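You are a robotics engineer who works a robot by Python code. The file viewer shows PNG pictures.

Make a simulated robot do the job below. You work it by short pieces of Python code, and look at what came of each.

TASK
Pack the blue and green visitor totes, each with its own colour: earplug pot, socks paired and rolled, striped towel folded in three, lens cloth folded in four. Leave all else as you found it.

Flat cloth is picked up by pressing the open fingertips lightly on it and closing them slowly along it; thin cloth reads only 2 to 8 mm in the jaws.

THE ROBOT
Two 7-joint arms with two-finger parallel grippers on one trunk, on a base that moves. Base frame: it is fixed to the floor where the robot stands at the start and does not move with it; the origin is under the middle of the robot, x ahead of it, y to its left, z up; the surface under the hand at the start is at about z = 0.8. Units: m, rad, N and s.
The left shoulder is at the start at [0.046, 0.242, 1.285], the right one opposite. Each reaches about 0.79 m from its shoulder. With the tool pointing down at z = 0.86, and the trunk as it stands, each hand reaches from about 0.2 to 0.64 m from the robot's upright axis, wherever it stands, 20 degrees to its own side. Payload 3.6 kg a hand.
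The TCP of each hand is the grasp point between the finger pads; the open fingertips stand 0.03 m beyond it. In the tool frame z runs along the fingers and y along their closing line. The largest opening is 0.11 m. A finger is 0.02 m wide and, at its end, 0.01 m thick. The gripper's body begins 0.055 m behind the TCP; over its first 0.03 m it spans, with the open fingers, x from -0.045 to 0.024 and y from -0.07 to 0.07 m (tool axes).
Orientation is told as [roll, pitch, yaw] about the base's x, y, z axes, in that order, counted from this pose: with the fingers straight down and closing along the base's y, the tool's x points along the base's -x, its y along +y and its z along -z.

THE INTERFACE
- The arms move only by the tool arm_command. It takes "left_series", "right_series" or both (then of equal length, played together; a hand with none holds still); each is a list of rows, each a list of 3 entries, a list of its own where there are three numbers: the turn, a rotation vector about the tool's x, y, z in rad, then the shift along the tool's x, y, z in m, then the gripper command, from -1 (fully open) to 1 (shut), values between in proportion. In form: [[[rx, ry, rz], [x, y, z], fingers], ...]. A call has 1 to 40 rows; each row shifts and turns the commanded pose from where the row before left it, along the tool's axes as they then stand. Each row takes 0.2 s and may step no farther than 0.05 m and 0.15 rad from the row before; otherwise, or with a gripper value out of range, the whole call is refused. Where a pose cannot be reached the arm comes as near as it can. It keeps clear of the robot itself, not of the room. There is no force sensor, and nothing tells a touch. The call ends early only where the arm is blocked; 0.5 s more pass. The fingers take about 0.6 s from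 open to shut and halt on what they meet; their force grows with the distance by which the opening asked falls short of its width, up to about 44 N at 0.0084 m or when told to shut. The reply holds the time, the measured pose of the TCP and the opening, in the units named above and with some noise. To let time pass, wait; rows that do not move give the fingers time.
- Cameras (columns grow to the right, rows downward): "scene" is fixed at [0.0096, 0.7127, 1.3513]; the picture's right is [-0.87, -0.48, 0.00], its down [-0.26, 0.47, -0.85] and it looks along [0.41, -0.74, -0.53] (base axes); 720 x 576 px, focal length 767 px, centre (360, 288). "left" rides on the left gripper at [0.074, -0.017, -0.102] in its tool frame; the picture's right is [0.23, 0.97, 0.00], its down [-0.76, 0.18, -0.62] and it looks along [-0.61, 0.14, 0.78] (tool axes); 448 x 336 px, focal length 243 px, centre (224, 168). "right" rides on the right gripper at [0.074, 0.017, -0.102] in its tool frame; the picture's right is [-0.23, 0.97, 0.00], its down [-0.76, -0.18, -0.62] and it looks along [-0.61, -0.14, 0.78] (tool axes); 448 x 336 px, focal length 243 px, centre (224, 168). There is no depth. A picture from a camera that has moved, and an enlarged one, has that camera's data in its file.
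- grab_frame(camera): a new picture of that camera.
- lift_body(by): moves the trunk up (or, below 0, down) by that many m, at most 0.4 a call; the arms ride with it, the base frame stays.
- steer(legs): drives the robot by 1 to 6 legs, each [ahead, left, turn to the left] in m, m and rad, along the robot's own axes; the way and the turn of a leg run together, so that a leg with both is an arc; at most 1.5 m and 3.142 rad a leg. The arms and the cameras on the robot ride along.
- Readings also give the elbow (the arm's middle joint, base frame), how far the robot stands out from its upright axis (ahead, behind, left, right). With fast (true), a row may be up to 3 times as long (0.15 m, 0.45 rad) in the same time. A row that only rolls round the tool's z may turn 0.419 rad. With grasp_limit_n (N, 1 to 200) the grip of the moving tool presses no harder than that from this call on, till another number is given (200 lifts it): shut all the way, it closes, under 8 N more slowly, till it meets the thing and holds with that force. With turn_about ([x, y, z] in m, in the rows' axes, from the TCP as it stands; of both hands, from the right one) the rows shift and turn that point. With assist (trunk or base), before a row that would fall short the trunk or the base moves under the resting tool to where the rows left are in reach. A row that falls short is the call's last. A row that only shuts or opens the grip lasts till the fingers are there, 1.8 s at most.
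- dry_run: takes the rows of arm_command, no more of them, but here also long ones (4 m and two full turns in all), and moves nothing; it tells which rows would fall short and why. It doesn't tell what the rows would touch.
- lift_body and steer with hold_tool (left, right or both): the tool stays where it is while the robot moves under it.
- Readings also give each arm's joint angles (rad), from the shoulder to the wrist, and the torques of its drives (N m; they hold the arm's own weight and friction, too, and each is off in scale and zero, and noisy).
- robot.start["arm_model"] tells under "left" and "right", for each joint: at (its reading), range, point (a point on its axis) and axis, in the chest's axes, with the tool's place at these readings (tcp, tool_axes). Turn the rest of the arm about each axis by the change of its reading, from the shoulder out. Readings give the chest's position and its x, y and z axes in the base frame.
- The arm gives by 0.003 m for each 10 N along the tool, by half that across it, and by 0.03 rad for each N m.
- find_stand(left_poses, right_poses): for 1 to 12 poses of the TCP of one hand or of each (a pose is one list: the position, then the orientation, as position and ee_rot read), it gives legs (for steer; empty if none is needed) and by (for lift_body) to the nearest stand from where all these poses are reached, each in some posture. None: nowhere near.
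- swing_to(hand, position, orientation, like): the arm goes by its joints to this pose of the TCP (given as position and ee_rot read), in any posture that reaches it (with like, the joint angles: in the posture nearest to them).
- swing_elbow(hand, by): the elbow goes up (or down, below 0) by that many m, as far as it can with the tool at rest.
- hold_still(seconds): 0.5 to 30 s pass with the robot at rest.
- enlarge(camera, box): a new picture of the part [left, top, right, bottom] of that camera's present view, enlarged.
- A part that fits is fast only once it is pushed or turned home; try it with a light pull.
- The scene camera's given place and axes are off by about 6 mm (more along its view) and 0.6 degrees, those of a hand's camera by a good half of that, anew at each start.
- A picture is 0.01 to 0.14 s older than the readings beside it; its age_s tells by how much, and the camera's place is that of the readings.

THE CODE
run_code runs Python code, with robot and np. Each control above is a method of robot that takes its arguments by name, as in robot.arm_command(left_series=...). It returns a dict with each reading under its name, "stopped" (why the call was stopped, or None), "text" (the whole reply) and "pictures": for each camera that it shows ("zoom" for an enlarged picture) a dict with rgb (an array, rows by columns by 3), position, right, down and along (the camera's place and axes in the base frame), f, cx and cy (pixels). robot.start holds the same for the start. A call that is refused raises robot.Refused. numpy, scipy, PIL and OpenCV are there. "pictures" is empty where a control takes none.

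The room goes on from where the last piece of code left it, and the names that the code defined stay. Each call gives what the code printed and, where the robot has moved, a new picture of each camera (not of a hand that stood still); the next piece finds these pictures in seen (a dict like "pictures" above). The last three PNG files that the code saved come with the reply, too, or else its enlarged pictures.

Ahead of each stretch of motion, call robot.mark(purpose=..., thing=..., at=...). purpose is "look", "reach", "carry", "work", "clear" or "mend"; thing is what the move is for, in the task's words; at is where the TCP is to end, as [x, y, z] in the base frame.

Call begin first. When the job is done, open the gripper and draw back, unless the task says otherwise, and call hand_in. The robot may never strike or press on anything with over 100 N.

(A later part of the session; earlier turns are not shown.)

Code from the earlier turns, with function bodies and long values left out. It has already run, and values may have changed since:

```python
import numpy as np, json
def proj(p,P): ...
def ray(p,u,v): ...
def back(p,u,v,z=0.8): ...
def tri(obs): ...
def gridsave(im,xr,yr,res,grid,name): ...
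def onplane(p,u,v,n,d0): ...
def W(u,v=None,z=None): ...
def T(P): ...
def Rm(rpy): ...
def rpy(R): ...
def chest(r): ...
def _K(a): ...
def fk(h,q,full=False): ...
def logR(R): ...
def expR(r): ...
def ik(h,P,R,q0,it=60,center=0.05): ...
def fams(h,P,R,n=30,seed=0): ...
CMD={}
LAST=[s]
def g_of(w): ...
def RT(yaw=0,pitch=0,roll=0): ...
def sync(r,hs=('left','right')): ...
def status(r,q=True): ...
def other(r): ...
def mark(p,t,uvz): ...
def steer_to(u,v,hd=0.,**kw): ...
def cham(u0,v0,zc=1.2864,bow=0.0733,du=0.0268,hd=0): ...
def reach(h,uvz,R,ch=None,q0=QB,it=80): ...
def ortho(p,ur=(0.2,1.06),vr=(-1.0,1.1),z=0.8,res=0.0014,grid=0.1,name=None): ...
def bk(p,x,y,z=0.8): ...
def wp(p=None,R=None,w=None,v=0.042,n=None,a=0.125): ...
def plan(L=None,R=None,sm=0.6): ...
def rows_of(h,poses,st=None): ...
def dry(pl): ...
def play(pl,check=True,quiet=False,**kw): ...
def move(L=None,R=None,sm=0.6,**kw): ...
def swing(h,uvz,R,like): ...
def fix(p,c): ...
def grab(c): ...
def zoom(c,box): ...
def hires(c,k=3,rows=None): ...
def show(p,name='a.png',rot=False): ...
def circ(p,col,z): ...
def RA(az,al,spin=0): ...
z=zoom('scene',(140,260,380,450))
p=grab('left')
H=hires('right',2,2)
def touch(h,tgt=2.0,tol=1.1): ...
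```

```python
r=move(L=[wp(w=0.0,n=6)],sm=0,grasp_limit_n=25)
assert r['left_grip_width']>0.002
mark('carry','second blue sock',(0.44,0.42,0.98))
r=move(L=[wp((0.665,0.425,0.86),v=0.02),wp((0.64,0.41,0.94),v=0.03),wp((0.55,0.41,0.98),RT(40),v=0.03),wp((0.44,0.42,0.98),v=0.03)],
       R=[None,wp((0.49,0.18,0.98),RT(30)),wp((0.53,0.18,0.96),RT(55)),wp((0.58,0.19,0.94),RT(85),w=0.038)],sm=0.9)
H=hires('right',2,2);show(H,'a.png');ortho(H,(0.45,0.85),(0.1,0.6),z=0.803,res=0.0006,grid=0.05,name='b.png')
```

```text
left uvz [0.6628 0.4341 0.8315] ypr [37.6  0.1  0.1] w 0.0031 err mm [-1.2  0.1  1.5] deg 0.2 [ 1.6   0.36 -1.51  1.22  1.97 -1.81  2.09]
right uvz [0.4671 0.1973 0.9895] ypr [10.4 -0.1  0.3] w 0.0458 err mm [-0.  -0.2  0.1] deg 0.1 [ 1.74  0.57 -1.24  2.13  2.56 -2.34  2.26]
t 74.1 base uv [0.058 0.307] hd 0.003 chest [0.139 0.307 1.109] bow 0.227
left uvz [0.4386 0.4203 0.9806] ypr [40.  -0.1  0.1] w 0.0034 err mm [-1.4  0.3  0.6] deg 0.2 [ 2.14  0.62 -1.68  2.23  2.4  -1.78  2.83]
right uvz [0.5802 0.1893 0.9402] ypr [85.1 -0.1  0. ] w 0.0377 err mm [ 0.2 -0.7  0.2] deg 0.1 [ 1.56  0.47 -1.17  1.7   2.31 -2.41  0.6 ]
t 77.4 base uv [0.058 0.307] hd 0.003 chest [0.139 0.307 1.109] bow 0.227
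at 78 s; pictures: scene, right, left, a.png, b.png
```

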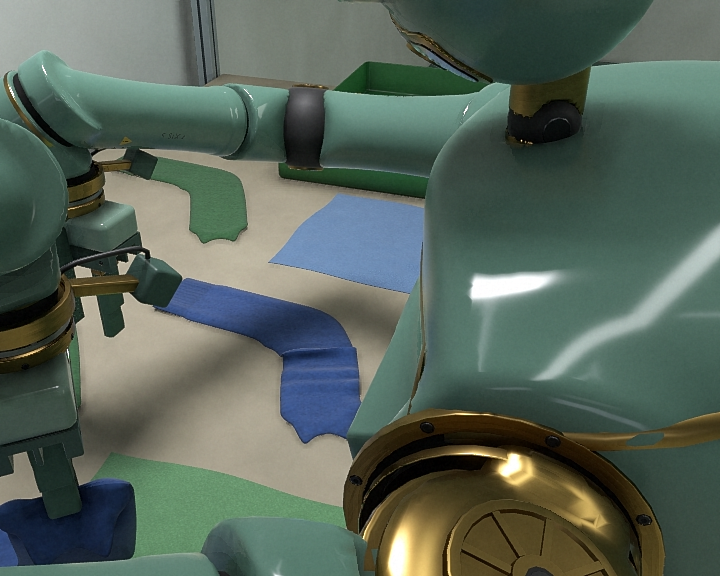

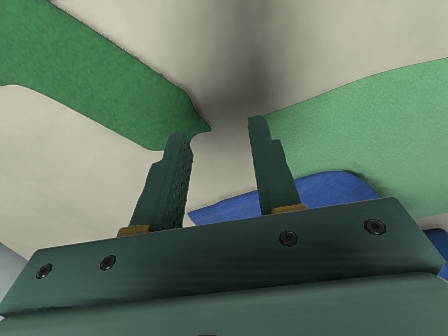

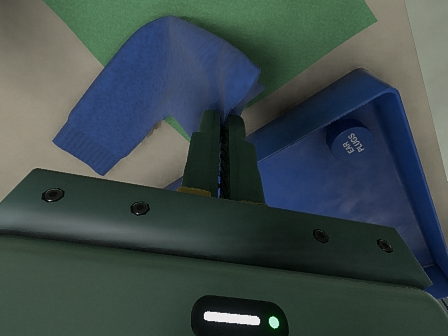

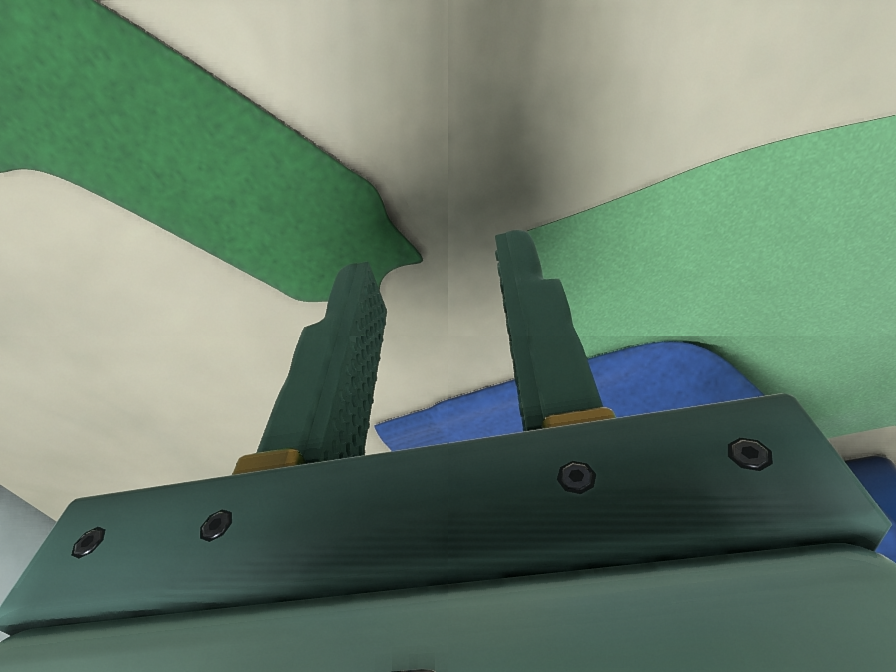

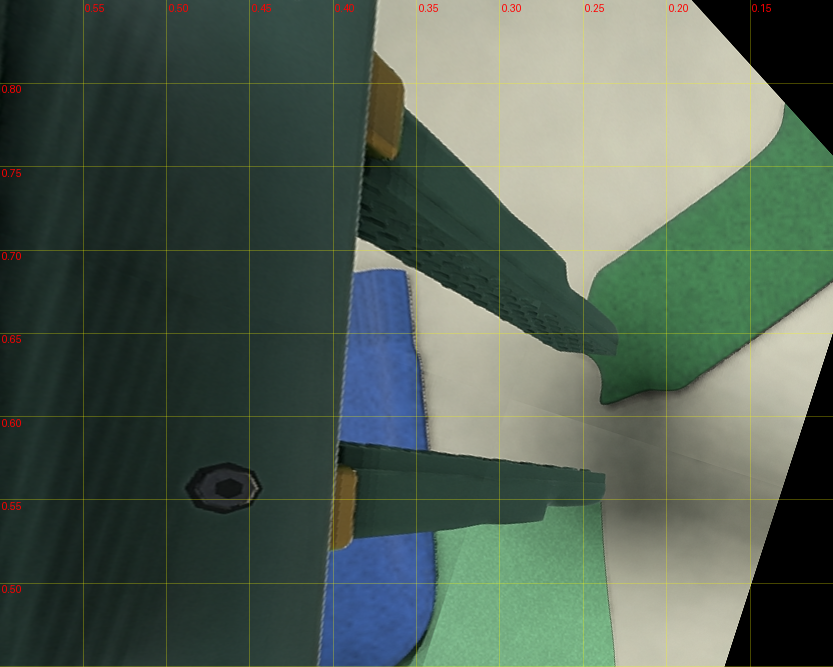

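```python
p=grab('left');print([bk(p,*x,0.803) for x in((53,142),(102,175))])
mark('reach','second blue sock cuff',(0.60,0.36,0.88))
r=move(L=[wp((0.40,0.39,0.97),RT(28),v=0.012)],R=[wp((0.605,0.33,0.90),RT(88),v=0.03)],sm=0.8)
p=grab('right');ortho(p,(0.48,0.72),(0.26,0.52),z=0.803,res=0.0004,grid=0.02,name='b.png')
```

```text
[array([0.6867, 0.3663, 0.803 ]), array([0.6833, 0.4423, 0.803 ])]
left uvz [0.3989 0.3903 0.9707] ypr [28.3  0.1 -0.1] w 0.0034 err mm [-1.1  0.3  0.7] deg 0.3 [ 2.11  0.51 -1.65  2.32  2.35 -1.73  2.81]
right uvz [0.6052 0.3301 0.9   ] ypr [87.9 -0.1  0. ] w 0.0377 err mm [ 0.2  0.1 -0. ] deg 0.1 [ 1.5   0.02 -1.17  1.26  2.02 -2.34  0.46]
t 79.5 base uv [0.058 0.307] hd 0.003 chest [0.139 0.307 1.109] bow 0.227
at 80 s; pictures: scene, right, left, b.png
```

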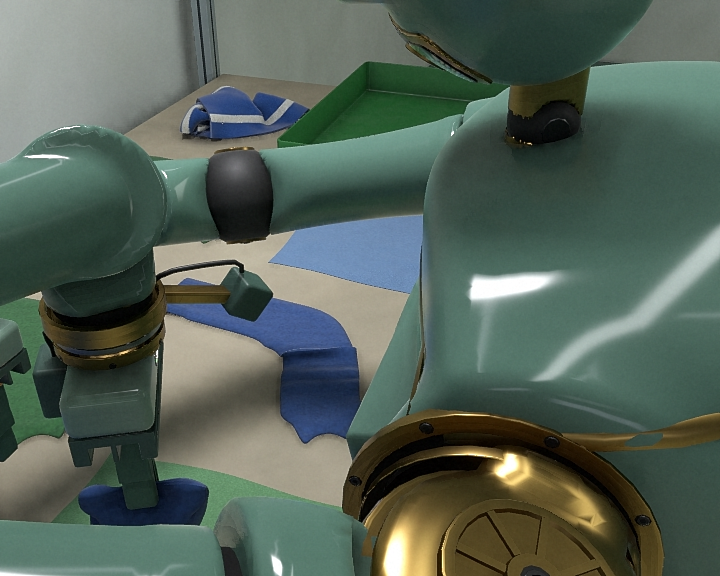

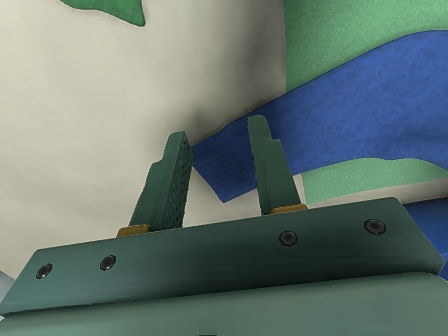

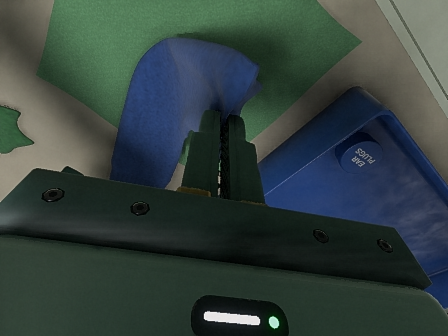

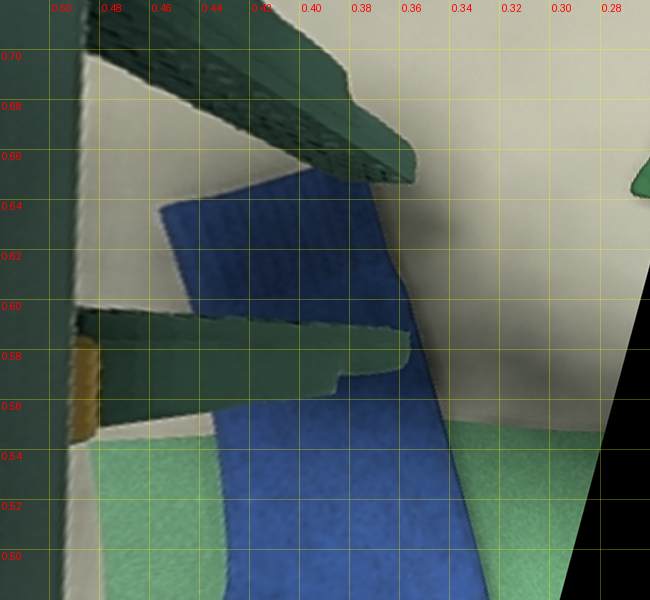

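```python
r=move(R=[wp((0.609,0.405,0.865),RT(104),v=0.03),wp((0.609,0.405,0.845),v=0.02),wp((0.609,0.405,0.8302),v=0.008)],sm=0.5)
e=touch('right');print(e)
p=grab('right');show(p)
if e>1.0:
    r=move(R=[wp(w=0.0,n=6)],sm=0,grasp_limit_n=25)
```

```text
left uvz [0.3982 0.3901 0.9706] ypr [27.9  0.1 -0.1] w 0.0034 err mm [-1.8  0.1  0.6] deg 0.2 [ 2.11  0.51 -1.65  2.32  2.35 -1.74  2.8 ]
right uvz [0.6085 0.4054 0.8325] ypr [104.2  -0.2  -0.3] w 0.0377 err mm [-0.5  0.4  2.3] deg 0.4 [ 1.4  -0.27 -1.13  0.87  1.64 -2.1  -0.09]
t 81.3 base uv [0.058 0.307] hd 0.003 chest [0.139 0.307 1.109] bow 0.226
2.300000000000191
left uvz [0.3983 0.3901 0.9705] ypr [27.9  0.1 -0.1] w 0.0034 err mm [-1.7  0.1  0.5] deg 0.2 [ 2.11  0.51 -1.65  2.32  2.35 -1.74  2.8 ]
right uvz [0.6089 0.4052 0.8325] ypr [104.2  -0.    0. ] w 0.0034 err mm [-0.1  0.2  2.3] deg 0.2 [ 1.4  -0.27 -1.13  0.86  1.64 -2.1  -0.1 ]
t 89.4 base uv [0.058 0.307] hd 0.003 chest [0.139 0.307 1.109] bow 0.227
at 89 s; pictures: scene, right, a.png
```

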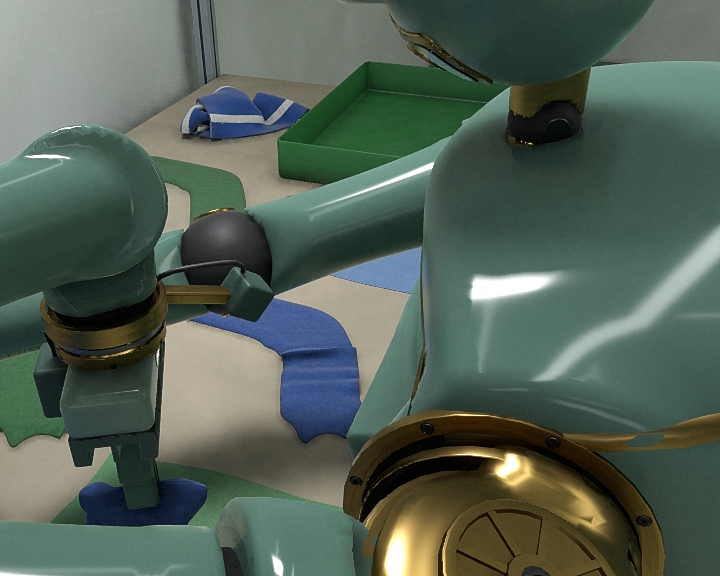

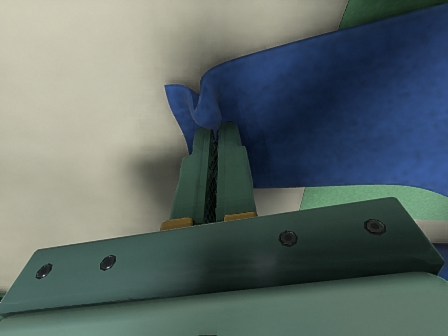

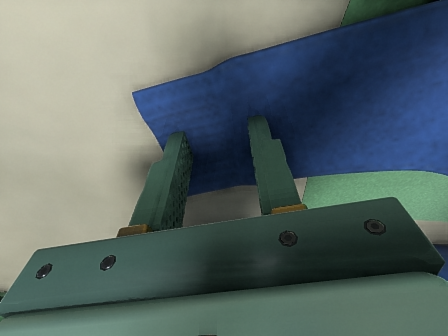

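```python
mark('carry','second blue sock',(0.58,-0.035,0.84))
r=move(L=[wp((0.395,0.39,0.975)),wp((0.40,0.385,0.985),RT(28))],R=[wp((0.612,0.385,0.89),RT(100),v=0.022),wp((0.615,0.255,0.985),RT(85),v=0.032)],sm=0.9)
r=steer_to(0.0,0.02)
HL=hires('left',2,2);HR=hires('right',2,2)
ortho(HL,(0.26,0.72),(-0.15,0.3),z=0.803,res=0.0006,grid=0.05,name='a.png');ortho(HR,(0.26,0.72),(-0.15,0.3),z=0.803,res=0.0006,grid=0.05,name='b.png')
```

```text
left uvz [0.3982 0.3846 0.9859] ypr [27.9  0.2 -0.1] w 0.0034 err mm [-1.8 -0.4  0.9] deg 0.2 [ 2.17  0.49 -1.66  2.3   2.4  -1.7   2.77]
right uvz [0.6152 0.2541 0.9858] ypr [85. -0.  0.] w 0.0034 err mm [ 0.2 -0.9  0.8] deg 0.0 [ 1.69  0.23 -1.18  1.39  2.34 -2.46  0.58]
t 91.9 base uv [0.058 0.307] hd 0.003 chest [0.138 0.307 1.112] bow 0.223
left uvz [0.3415 0.0949 0.9861] ypr [27.8  0.1 -0. ] w 0.0034 err mm [0. 0. 0.] deg 0.0 [ 2.17  0.49 -1.66  2.3   2.4  -1.7   2.77]
right uvz [ 0.5572 -0.0354  0.9852] ypr [85. -0.  0.] w 0.0034 err mm [0. 0. 0.] deg 0.0 [ 1.69  0.23 -1.18  1.39  2.34 -2.45  0.58]
t 94.4 base uv [0.004 0.018] hd -0.002 chest [0.081 0.018 1.112] bow 0.223
at 94 s; pictures: scene, right, left, a.png, b.png
```

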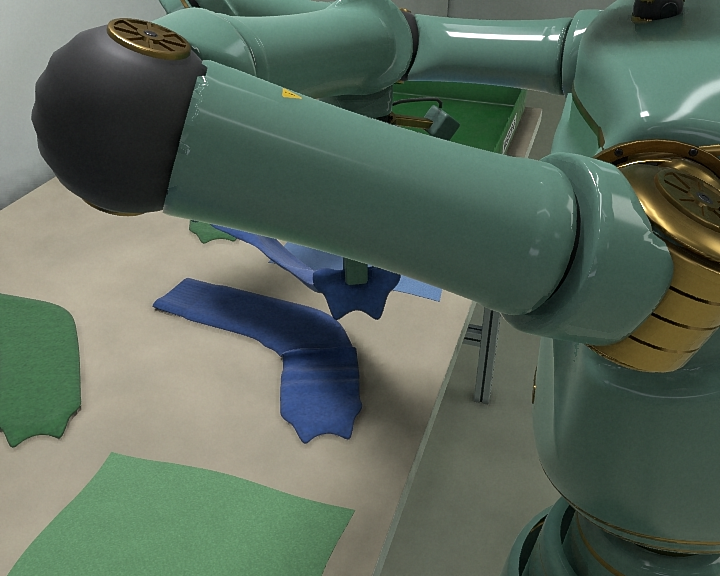

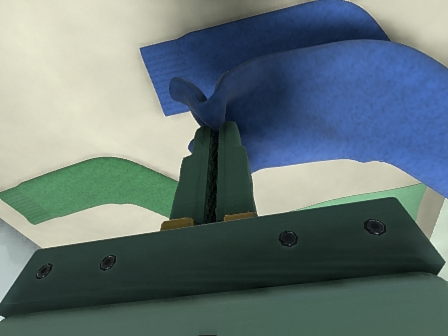

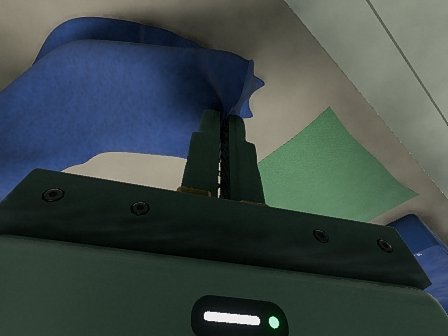

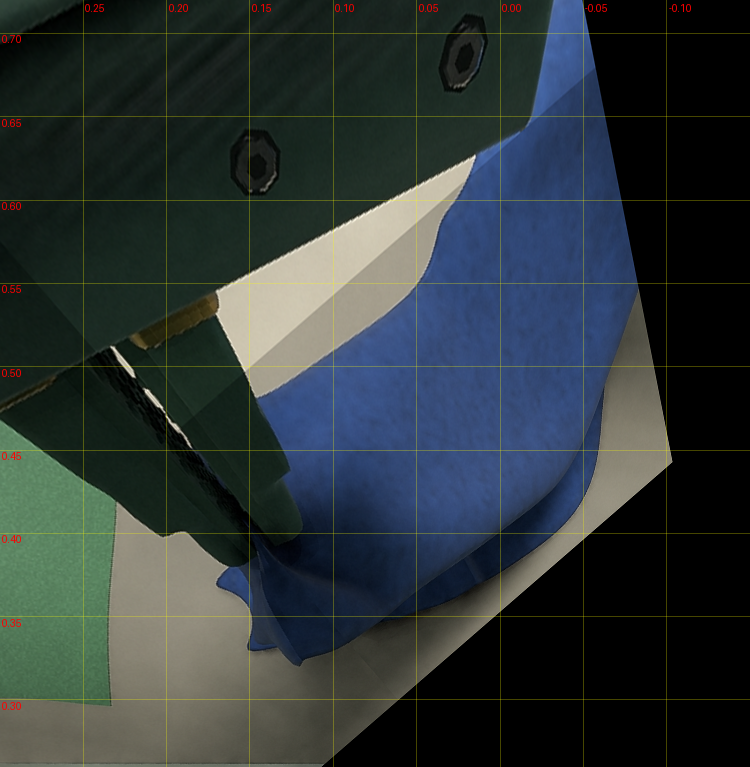

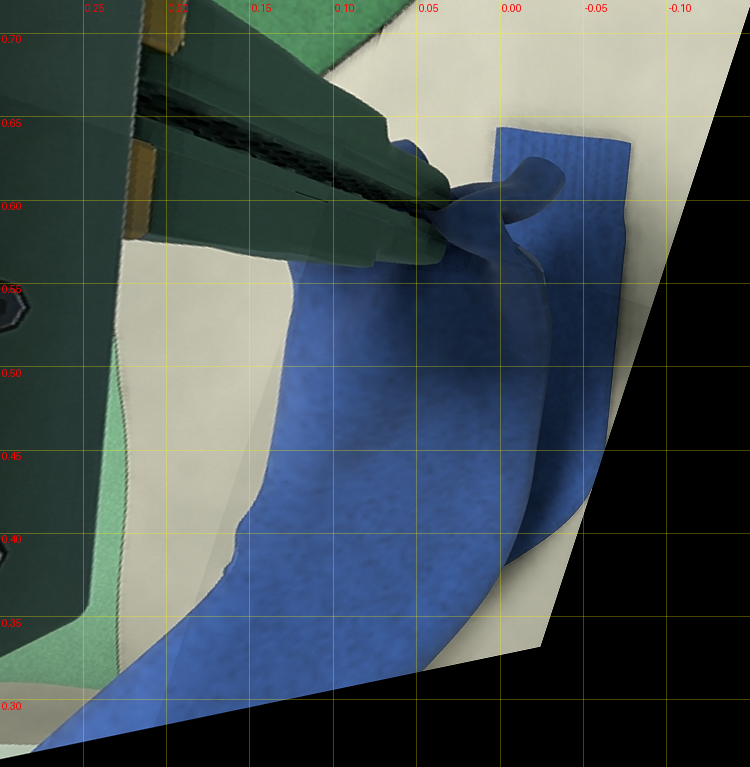

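```python
r=move(L=[wp((0.358,0.098,0.875),RT(27),v=0.025)],R=[wp((0.575,-0.042,0.875),RT(84),v=0.025)],sm=0.8)
def both(ur=(0.26,0.72),vr=(-0.15,0.3),z=0.803,res=0.0006,cams=('left','right'),hi=False):
    for c,n in zip(cams,'abc'):
        p=hires(c,2,2) if hi else grab(c)
        ortho(p,ur,vr,z=z,res=res,grid=0.05,name=n+'.png')
both()
```

```text
left uvz [0.358  0.0986 0.8748] ypr [27.2 -0.1 -0.1] w 0.0034 err mm [ 0.   0.6 -0.2] deg 0.3 [ 1.88  0.48 -1.81  2.27  1.99 -1.63  2.74]
right uvz [ 0.5749 -0.0423  0.8753] ypr [84.2 -0.   0.2] w 0.0034 err mm [-0.1 -0.3  0.3] deg 0.2 [ 1.4   0.19 -1.07  1.32  1.95 -2.34  0.36]
t 96.9 base uv [0.004 0.018] hd -0.002 chest [0.081 0.018 1.112] bow 0.223
at 97 s; pictures: scene, right, left, a.png, b.png
```

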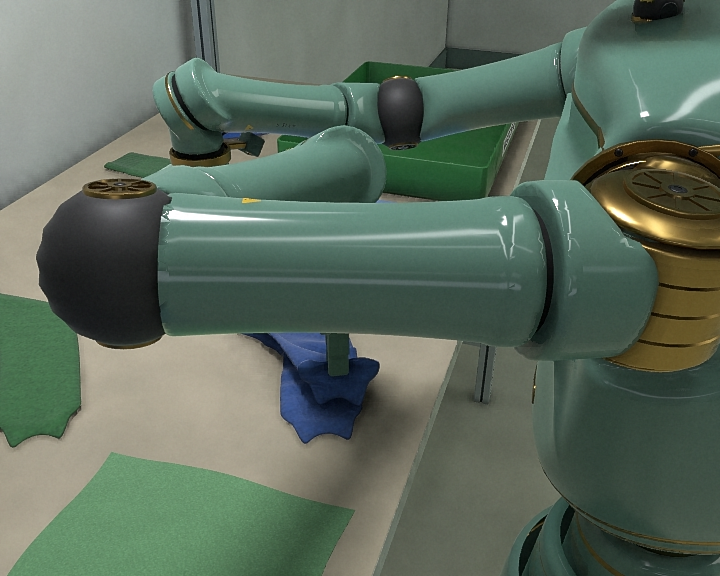

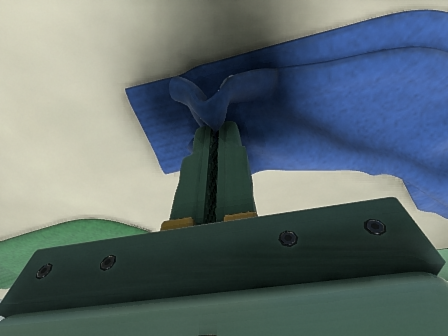

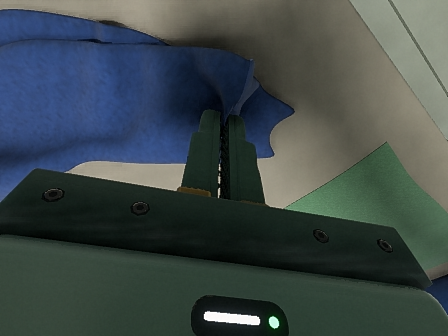

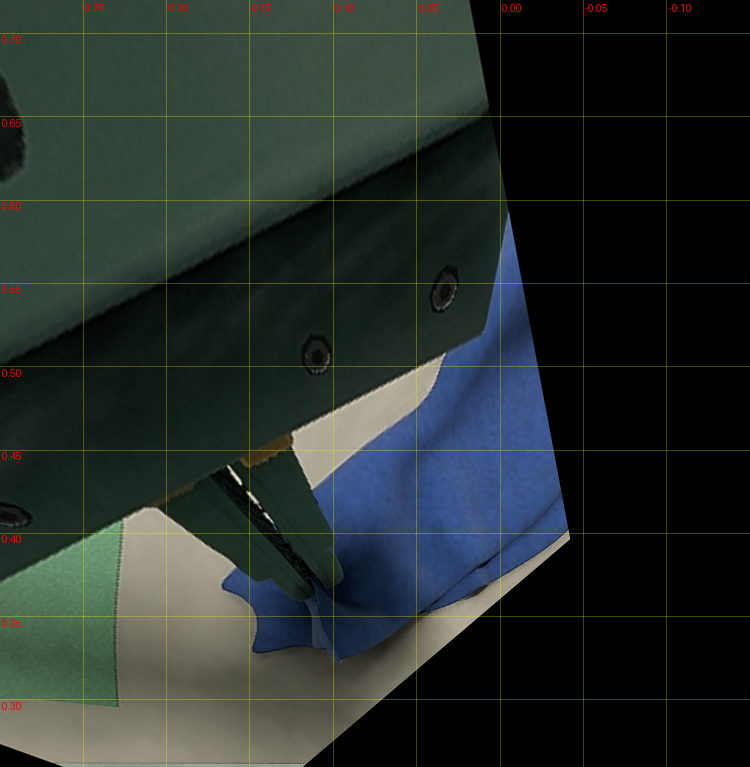

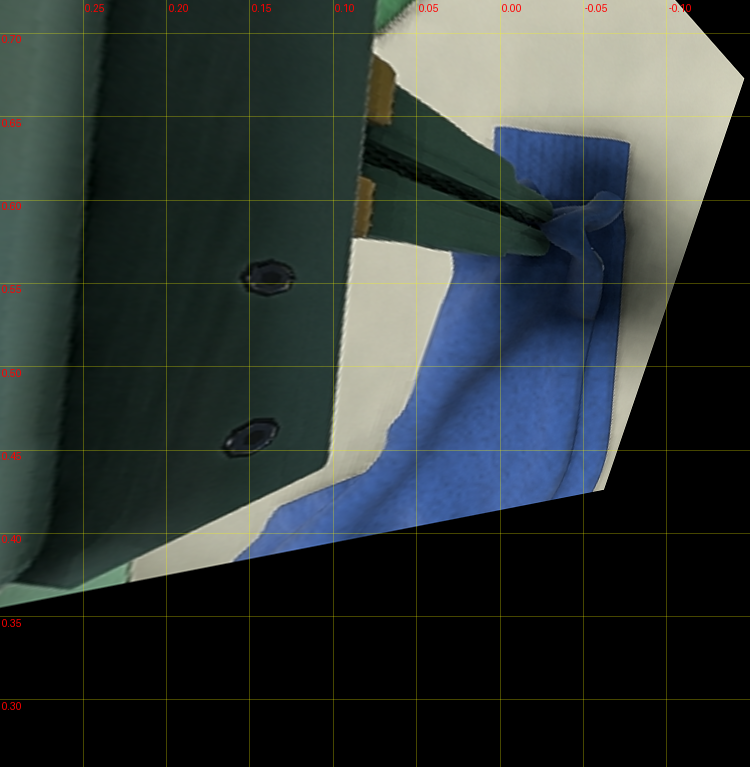

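```python
r=move(L=[wp((0.360,0.102,0.839),v=0.012)],R=[wp((0.578,-0.040,0.839),v=0.012)],sm=0.6)
both()
```

```text
left uvz [0.3603 0.1028 0.8393] ypr [27.3 -0.1 -0.1] w 0.0034 err mm [0.3 0.8 0.3] deg 0.3 [ 1.79  0.49 -1.86  2.24  1.86 -1.61  2.72]
right uvz [ 0.5781 -0.04    0.8396] ypr [83.9  0.2 -0.2] w 0.0034 err mm [ 0.1 -0.   0.6] deg 0.3 [ 1.33  0.17 -1.06  1.28  1.8  -2.25  0.26]
t 100.9 base uv [0.004 0.018] hd -0.002 chest [0.081 0.018 1.112] bow 0.223
at 101 s; pictures: scene, right, left, a.png, b.png
```

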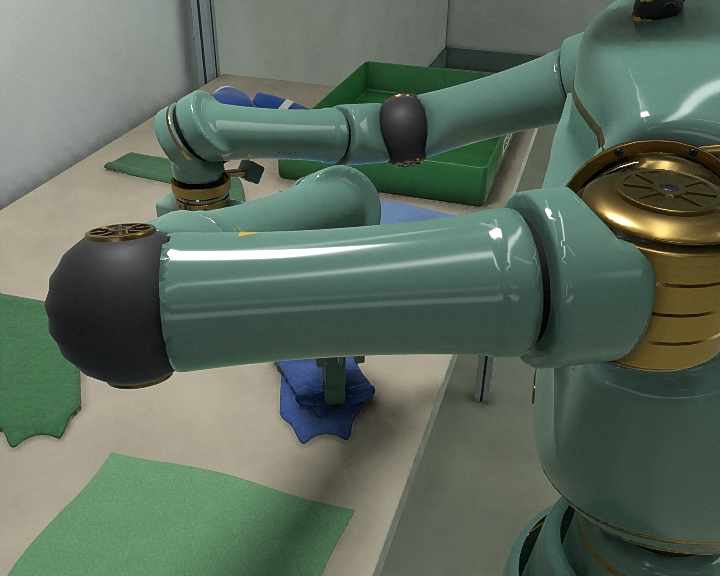

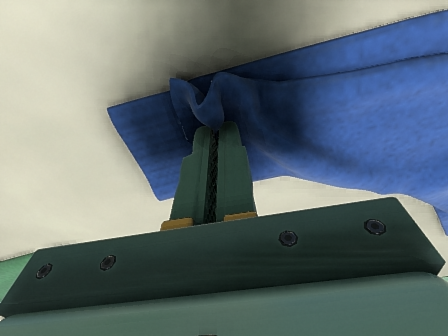

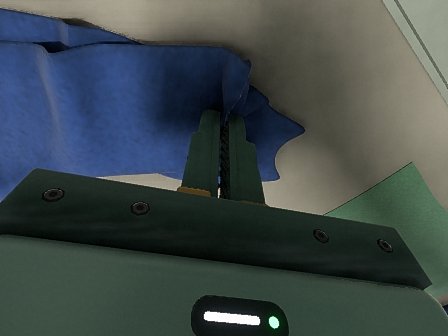

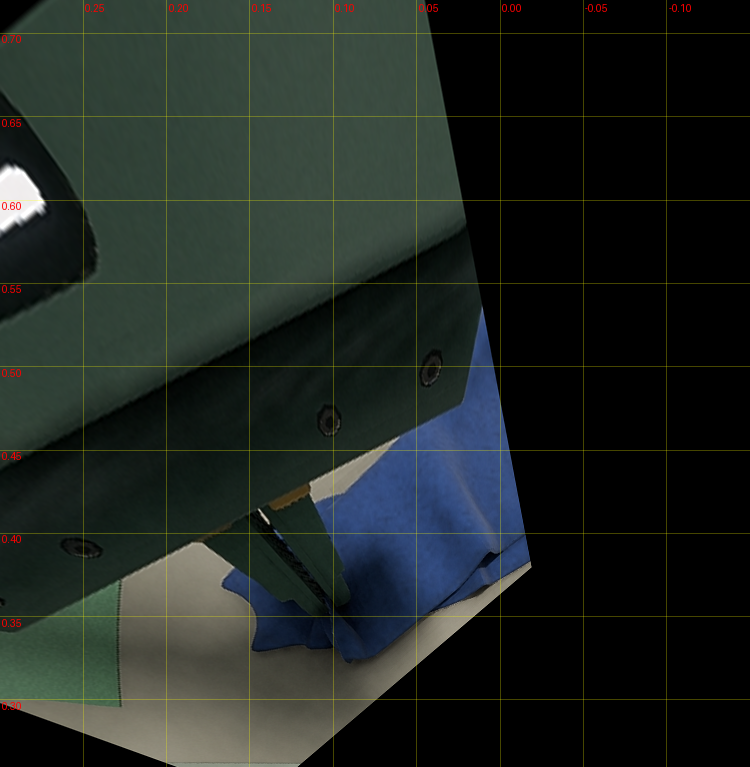

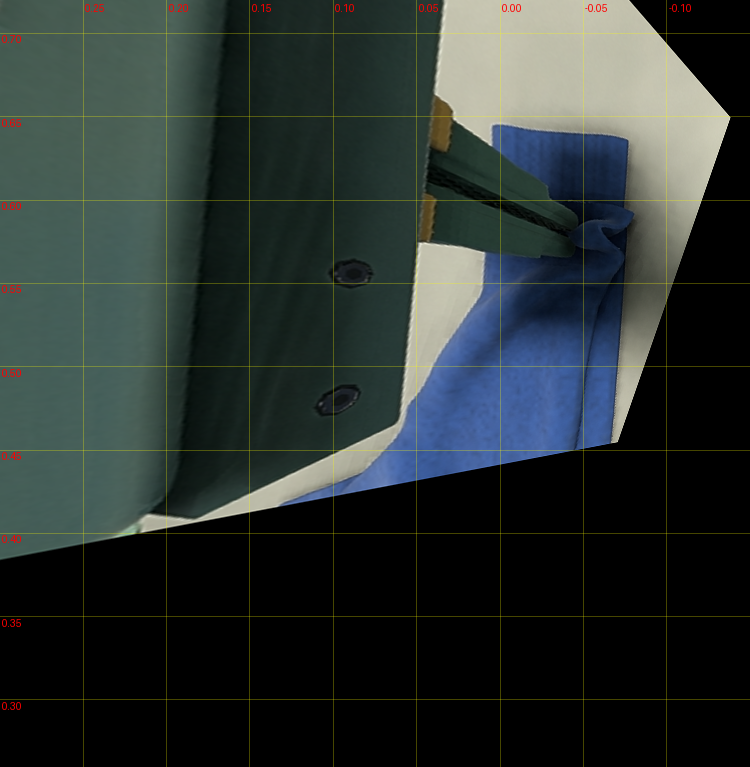

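```python
def tp(u,v,z,R,**kw):
    "waypoint given by the fingertips' middle"
    return wp(np.array([u,v,z])-0.03*T(R[:,2]),R,**kw)
mark('mend','second blue sock',(0.582,-0.033,0.84))
RL=RA(117,30,27);RR=RT(84)
r=move(L=[tp(0.358,0.098,0.85,RA(117,15,27),v=0.02),tp(0.350,0.080,0.872,RL,v=0.02),tp(0.350,0.078,0.842,RL,v=0.012)],
       R=[tp(0.577,-0.043,0.85,RR,v=0.02),tp(0.568,-0.062,0.872,RR,v=0.02),tp(0.568,-0.064,0.842,RR,v=0.012)],sm=0.6)
both()
```

```text
Traceback (most recent call last):
  File "code36", line 7, in <module>
    r=move(L=[tp(0.358,0.098,0.85,RA(117,15,27),v=0.02),tp(0.350,0.080,0.872,RL,v=0.02),tp(0.350,0.078,0.842,RL,v=0.012)],
              ~~^^^^^^^^^^^^^^^^^^^^^^^^^^^^^^^^^^^^^^^
TypeError: tp() got multiple values for argument 'v'
at 101 s; pictures: none, as the robot has not moved
```

```python
def tp(u_,v_,z_,R,**kw):
    "waypoint given by the fingertips' middle"
    return wp(np.array([u_,v_,z_])-0.03*T(R[:,2]),R,**kw)
r=move(L=[tp(0.358,0.098,0.85,RA(117,15,27),v=0.02),tp(0.350,0.080,0.872,RL,v=0.02),tp(0.350,0.078,0.842,RL,v=0.012)],
       R=[tp(0.577,-0.043,0.85,RR,v=0.02),tp(0.568,-0.062,0.872,RR,v=0.02),tp(0.568,-0.064,0.842,RR,v=0.012)],sm=0.6)
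both()
```

```text
left uvz [0.3568 0.0656 0.8685] ypr [27.1  0.1 29.8] w 0.0031 err mm [0.  1.  0.5] deg 0.3 [ 1.99  0.03 -1.99  1.82  2.57 -1.9   2.73]
right uvz [ 0.5684 -0.0638  0.8723] ypr [83.9 -0.   0.2] w 0.0034 err mm [0.4 0.2 0.3] deg 0.3 [ 1.38  0.26 -1.06  1.4   1.97 -2.36  0.38]
t 102.9 base uv [0.004 0.018] hd -0.002 chest [0.081 0.018 1.111] bow 0.224
at 103 s; pictures: scene, right, left, a.png, b.png
```

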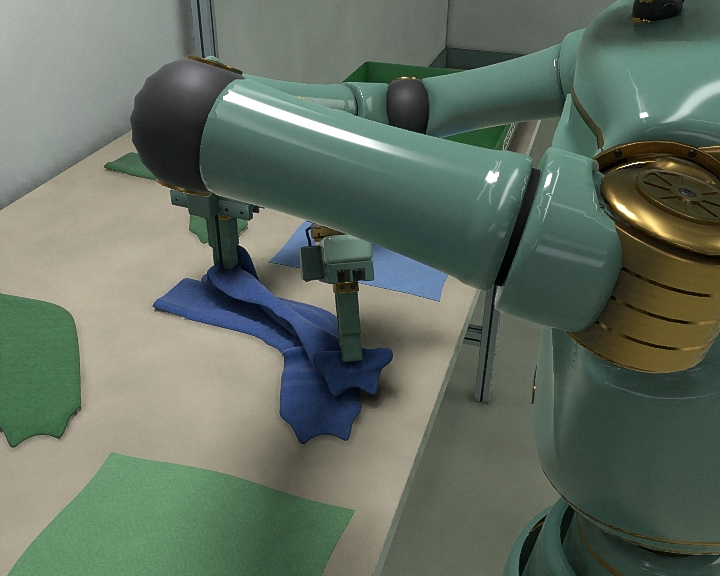

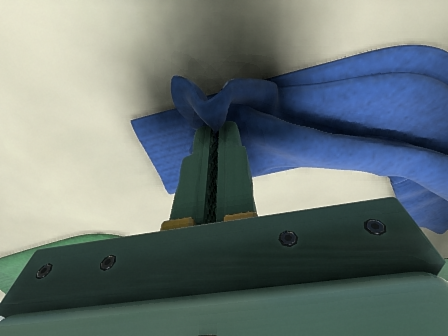

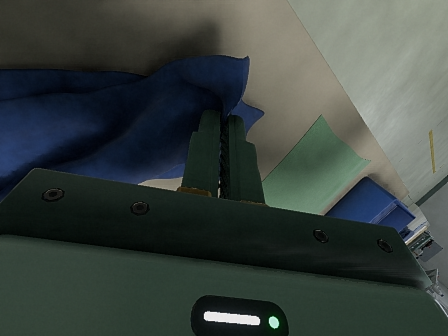

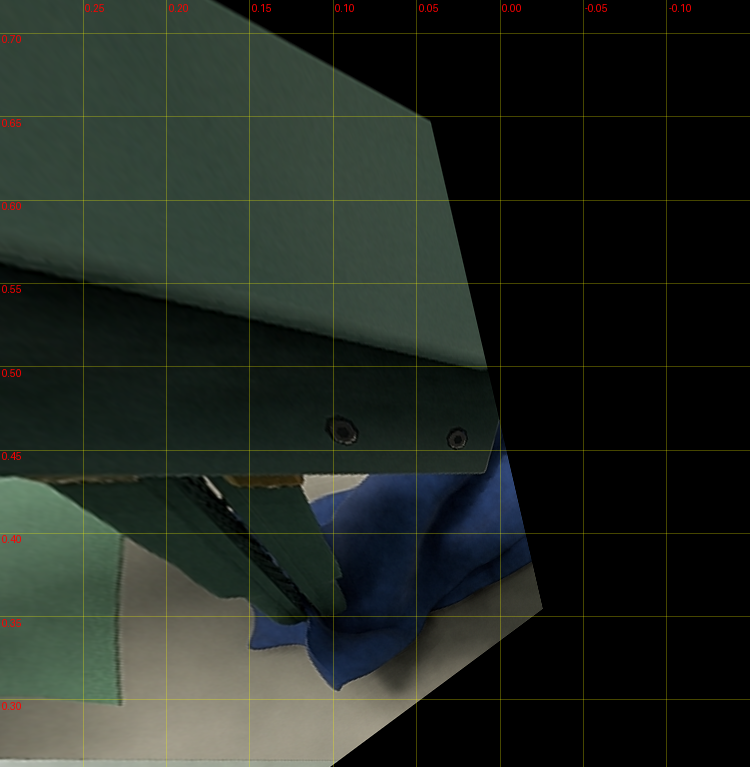

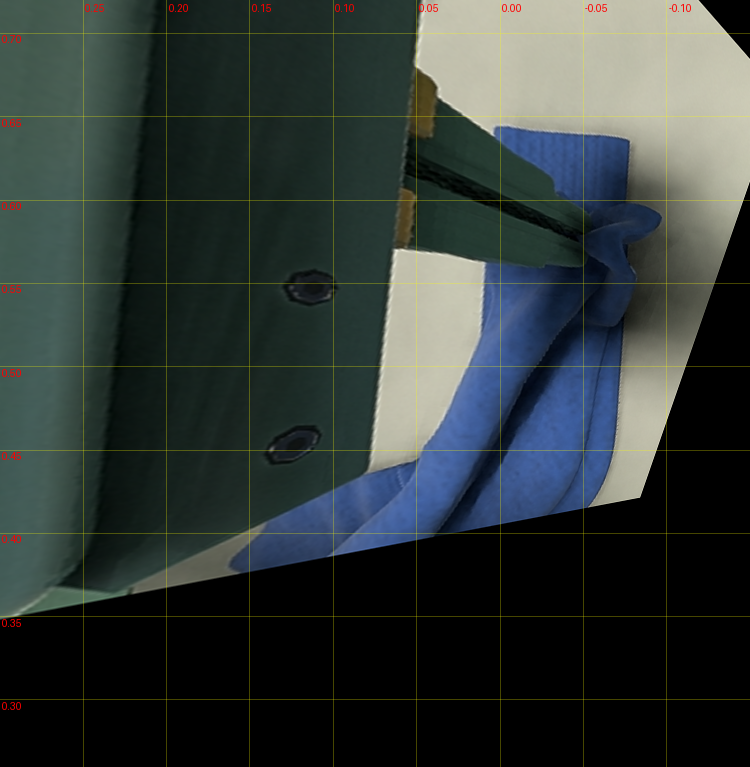

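```python
RL=RA(117,22,27)
r=move(L=[tp(0.352,0.078,0.925,RL,v=0.025),tp(0.352,0.078,0.875,RL,v=0.015)],
       R=[tp(0.567,-0.063,0.925,RR,v=0.025),tp(0.567,-0.063,0.875,RR,v=0.015)],sm=0.5)
both(z=0.806)
z=zoom('scene',(140,220,420,444));show(z,'c.png')
```

```text
left uvz [0.3573 0.0686 0.9025] ypr [27.  -0.2 22. ] w 0.0031 err mm [ 0.2  0.6 -0.3] deg 0.2 [ 2.05  0.14 -1.9   1.94  2.52 -1.85  2.74]
right uvz [ 0.5677 -0.0632  0.906 ] ypr [84.  -0.   0.2] w 0.0034 err mm [ 0.7 -0.2  1. ] deg 0.2 [ 1.47  0.28 -1.11  1.41  2.09 -2.38  0.44]
t 105.1 base uv [0.004 0.018] hd -0.002 chest [0.08  0.018 1.112] bow 0.223
at 105 s; pictures: scene, right, left, a.png, b.png, c.png
```

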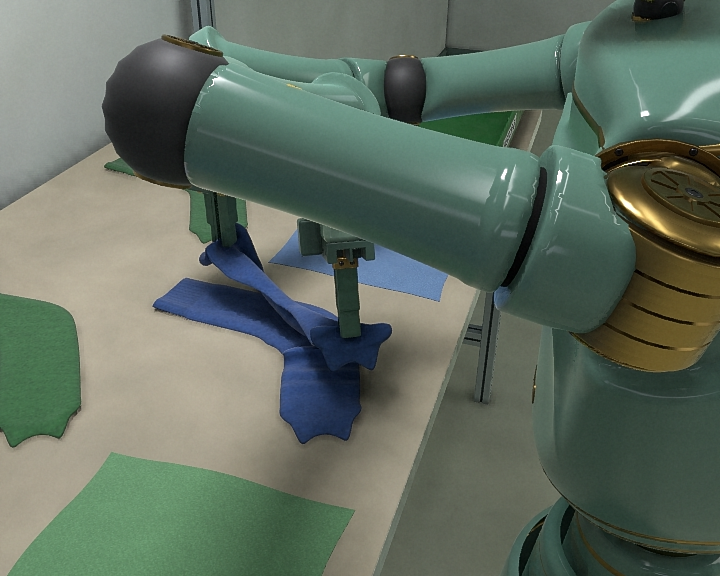

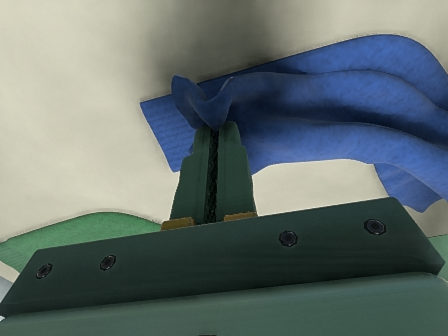

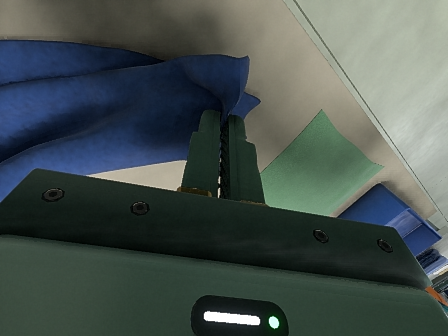

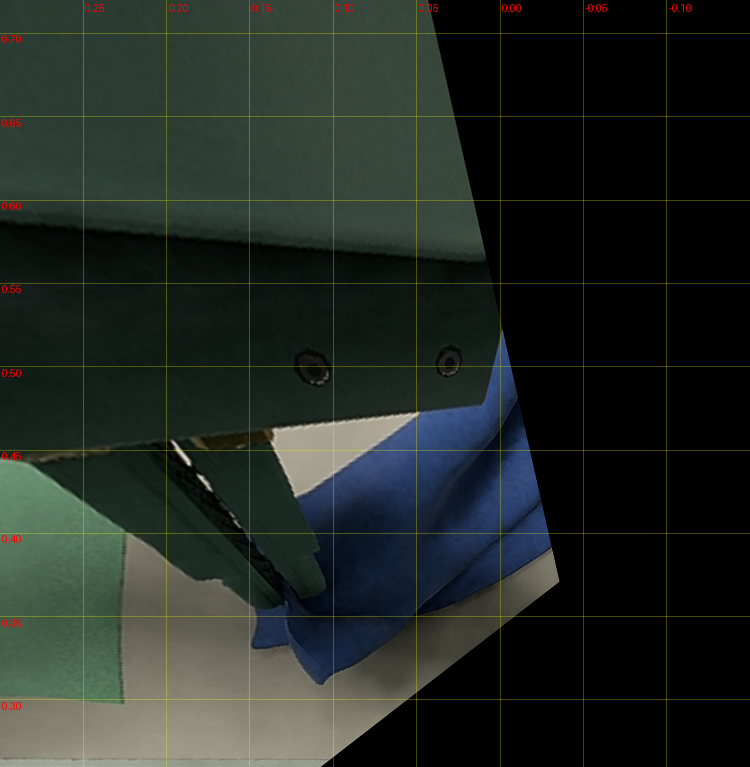

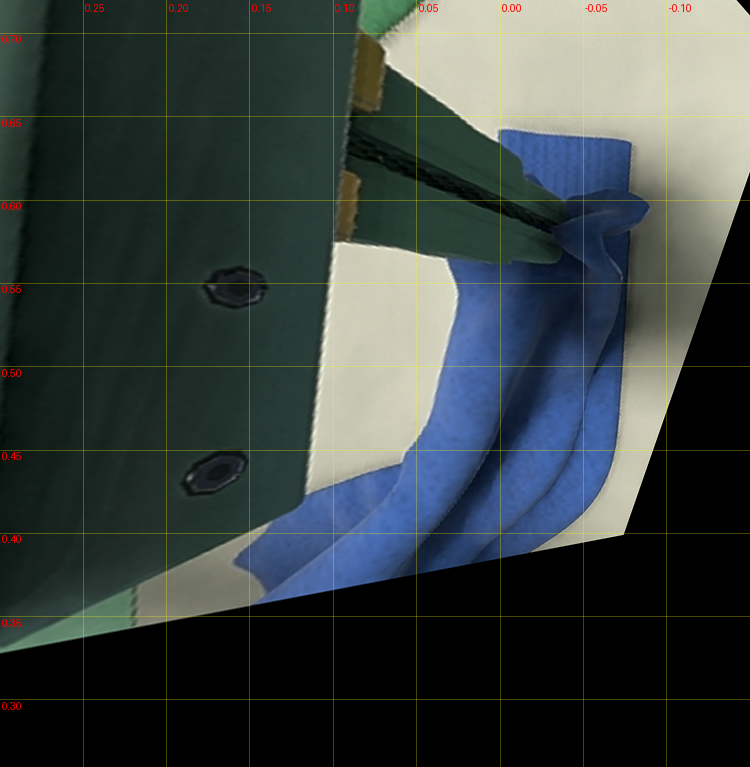

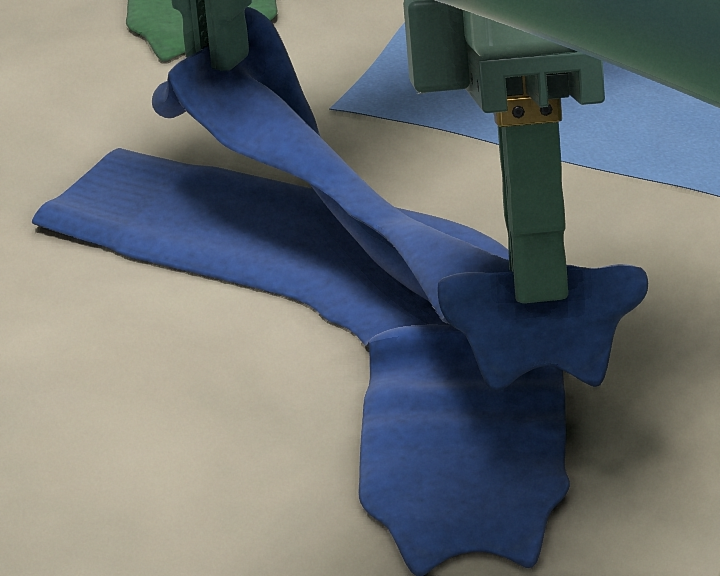

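```python
mark('carry','second blue sock',(0.582,-0.034,0.84))
RL=RA(117,40,27)
pl=plan(L=[tp(0.356,0.088,0.852,RA(117,34,27),v=0.012),tp(0.364,0.108,0.832,RL,v=0.012),tp(0.366,0.104,0.814,RL,v=0.008)],
       R=[tp(0.570,-0.062,0.85,RR,v=0.012),tp(0.576,-0.046,0.83,RR,v=0.012),tp(0.584,-0.036,0.809,RR,v=0.008)],sm=0.6)
print(dry(pl));r=play(pl)
both(z=0.806)
z=zoom('scene',(140,220,420,444));show(z,'c.png')
```

```text
every row is in reach
left uvz [0.3746 0.0875 0.8369] ypr [27.  -0.  39.7] w 0.0031 err mm [-0.2  0.7 -0.1] deg 0.3 [ 1.92 -0.03 -2.11  1.65  2.66 -2.02  2.67]
right uvz [ 0.584  -0.0362  0.8396] ypr [84.  -0.   0.1] w 0.0034 err mm [-0.  -0.2  0.6] deg 0.1 [ 1.33  0.14 -1.04  1.22  1.78 -2.25  0.24]
t 107.8 base uv [0.004 0.018] hd -0.002 chest [0.081 0.018 1.112] bow 0.223
at 108 s; pictures: scene, right, left, a.png, b.png, c.png
```

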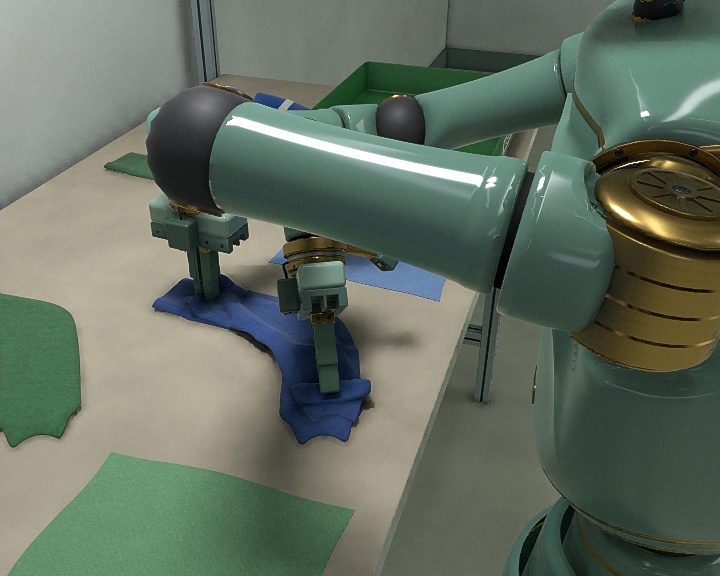

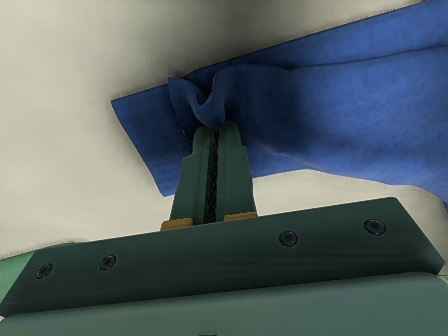

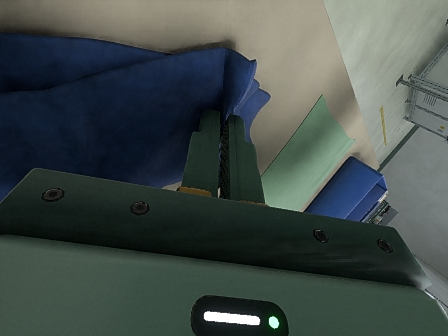

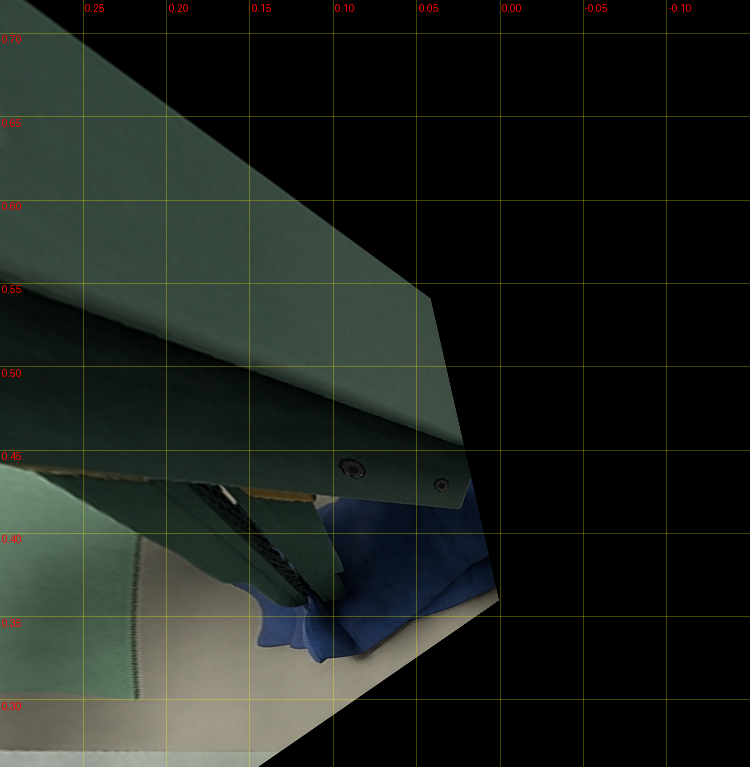

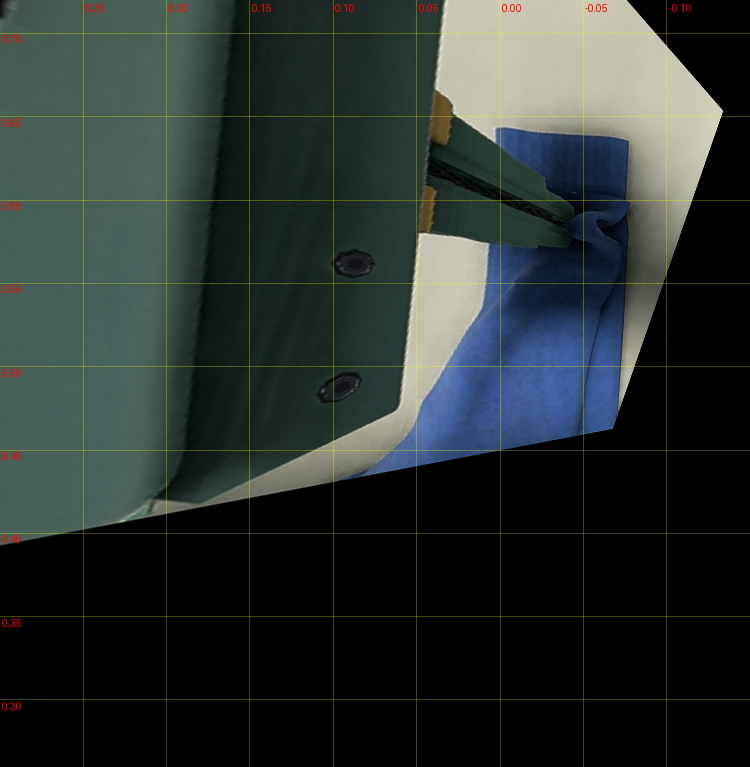

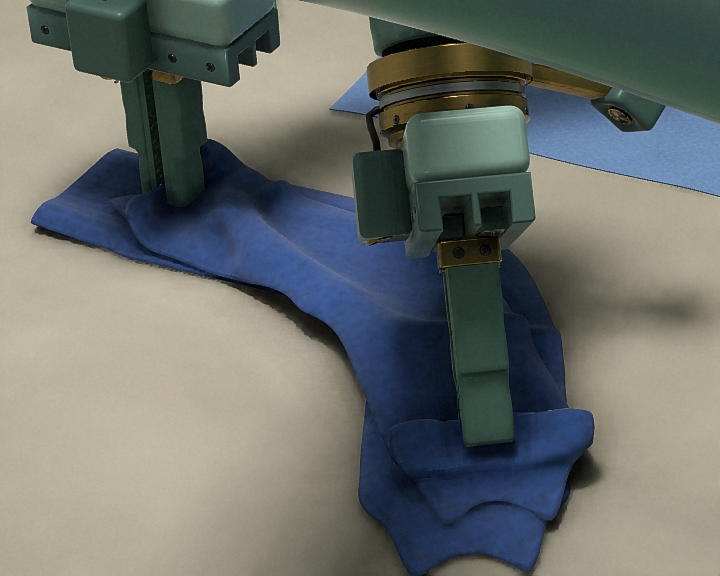

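```python
def hd(a): return np.array([np.cos(np.radians(a)),np.sin(np.radians(a)),0])
mark('clear','blue socks',(0.40,0.10,0.93))
a=np.array([0.366,0.104,0]);b=np.array([0.584,-0.036,0])
a2=a+0.016*hd(117);b2=b+0.017*hd(-6)
r=move(L=[tp(a[0],a[1],0.808,RT(27),a=0.11),tp(a[0],a[1],0.8055,RT(27),n=1),tp(a2[0],a2[1],0.8055,RT(27),w=0.036,n=5),wp(n=1)],
       R=[None,tp(b[0],b[1],0.8055,RR,n=1),tp(b2[0],b2[1],0.8055,RR,w=0.038,n=5),wp(n=1)],sm=0.3,grasp_limit_n=200)
r=move(L=[tp(a2[0],a2[1],0.85,RT(27),v=0.03),wp((0.37,0.27,0.95),RT(-20)),wp((0.36,0.40,0.97),RA(-75,25,-75),a=0.14)],
       R=[tp(b2[0],b2[1],0.85,RR,v=0.03),wp((0.53,-0.02,0.94),RT(60)),wp((0.40,0.07,0.95),RT(27),w=0.05)],sm=0.8)
both(z=0.806,cams=('right','scene'),hi=False)
z=zoom('scene',(140,250,400,458));show(z,'c.png')
```

```text
left uvz [0.3593 0.1192 0.8356] ypr [27.1 -0.2 -0.1] w 0.0356 err mm [0.6 0.9 0.1] deg 0.3 [ 1.79  0.55 -1.88  2.27  1.84 -1.59  2.69]
right uvz [ 0.6012 -0.0378  0.8366] ypr [84.1  0.2  0.1] w 0.038 err mm [ 0.3 -0.   1.1] deg 0.3 [ 1.35  0.11 -1.02  1.12  1.73 -2.21  0.14]
t 110.6 base uv [0.004 0.018] hd -0.002 chest [0.081 0.018 1.112] bow 0.223
left uvz [0.36   0.4002 0.9694] ypr [-75.   25.3  -0.1] w 0.0356 err mm [ 0.   0.2 -0.6] deg 0.3 [ 1.9   1.76 -1.54  2.2   2.49 -1.69 -0.37]
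right uvz [0.3995 0.0703 0.951 ] ypr [26.9 -0.   0. ] w 0.0499 err mm [-0.5  0.3  1. ] deg 0.1 [ 1.8   0.08 -1.46  1.8   2.29 -2.06  1.95]
t 115.4 base uv [0.004 0.018] hd -0.002 chest [0.081 0.018 1.111] bow 0.224
at 115 s; pictures: scene, right, left, a.png, b.png, c.png
```

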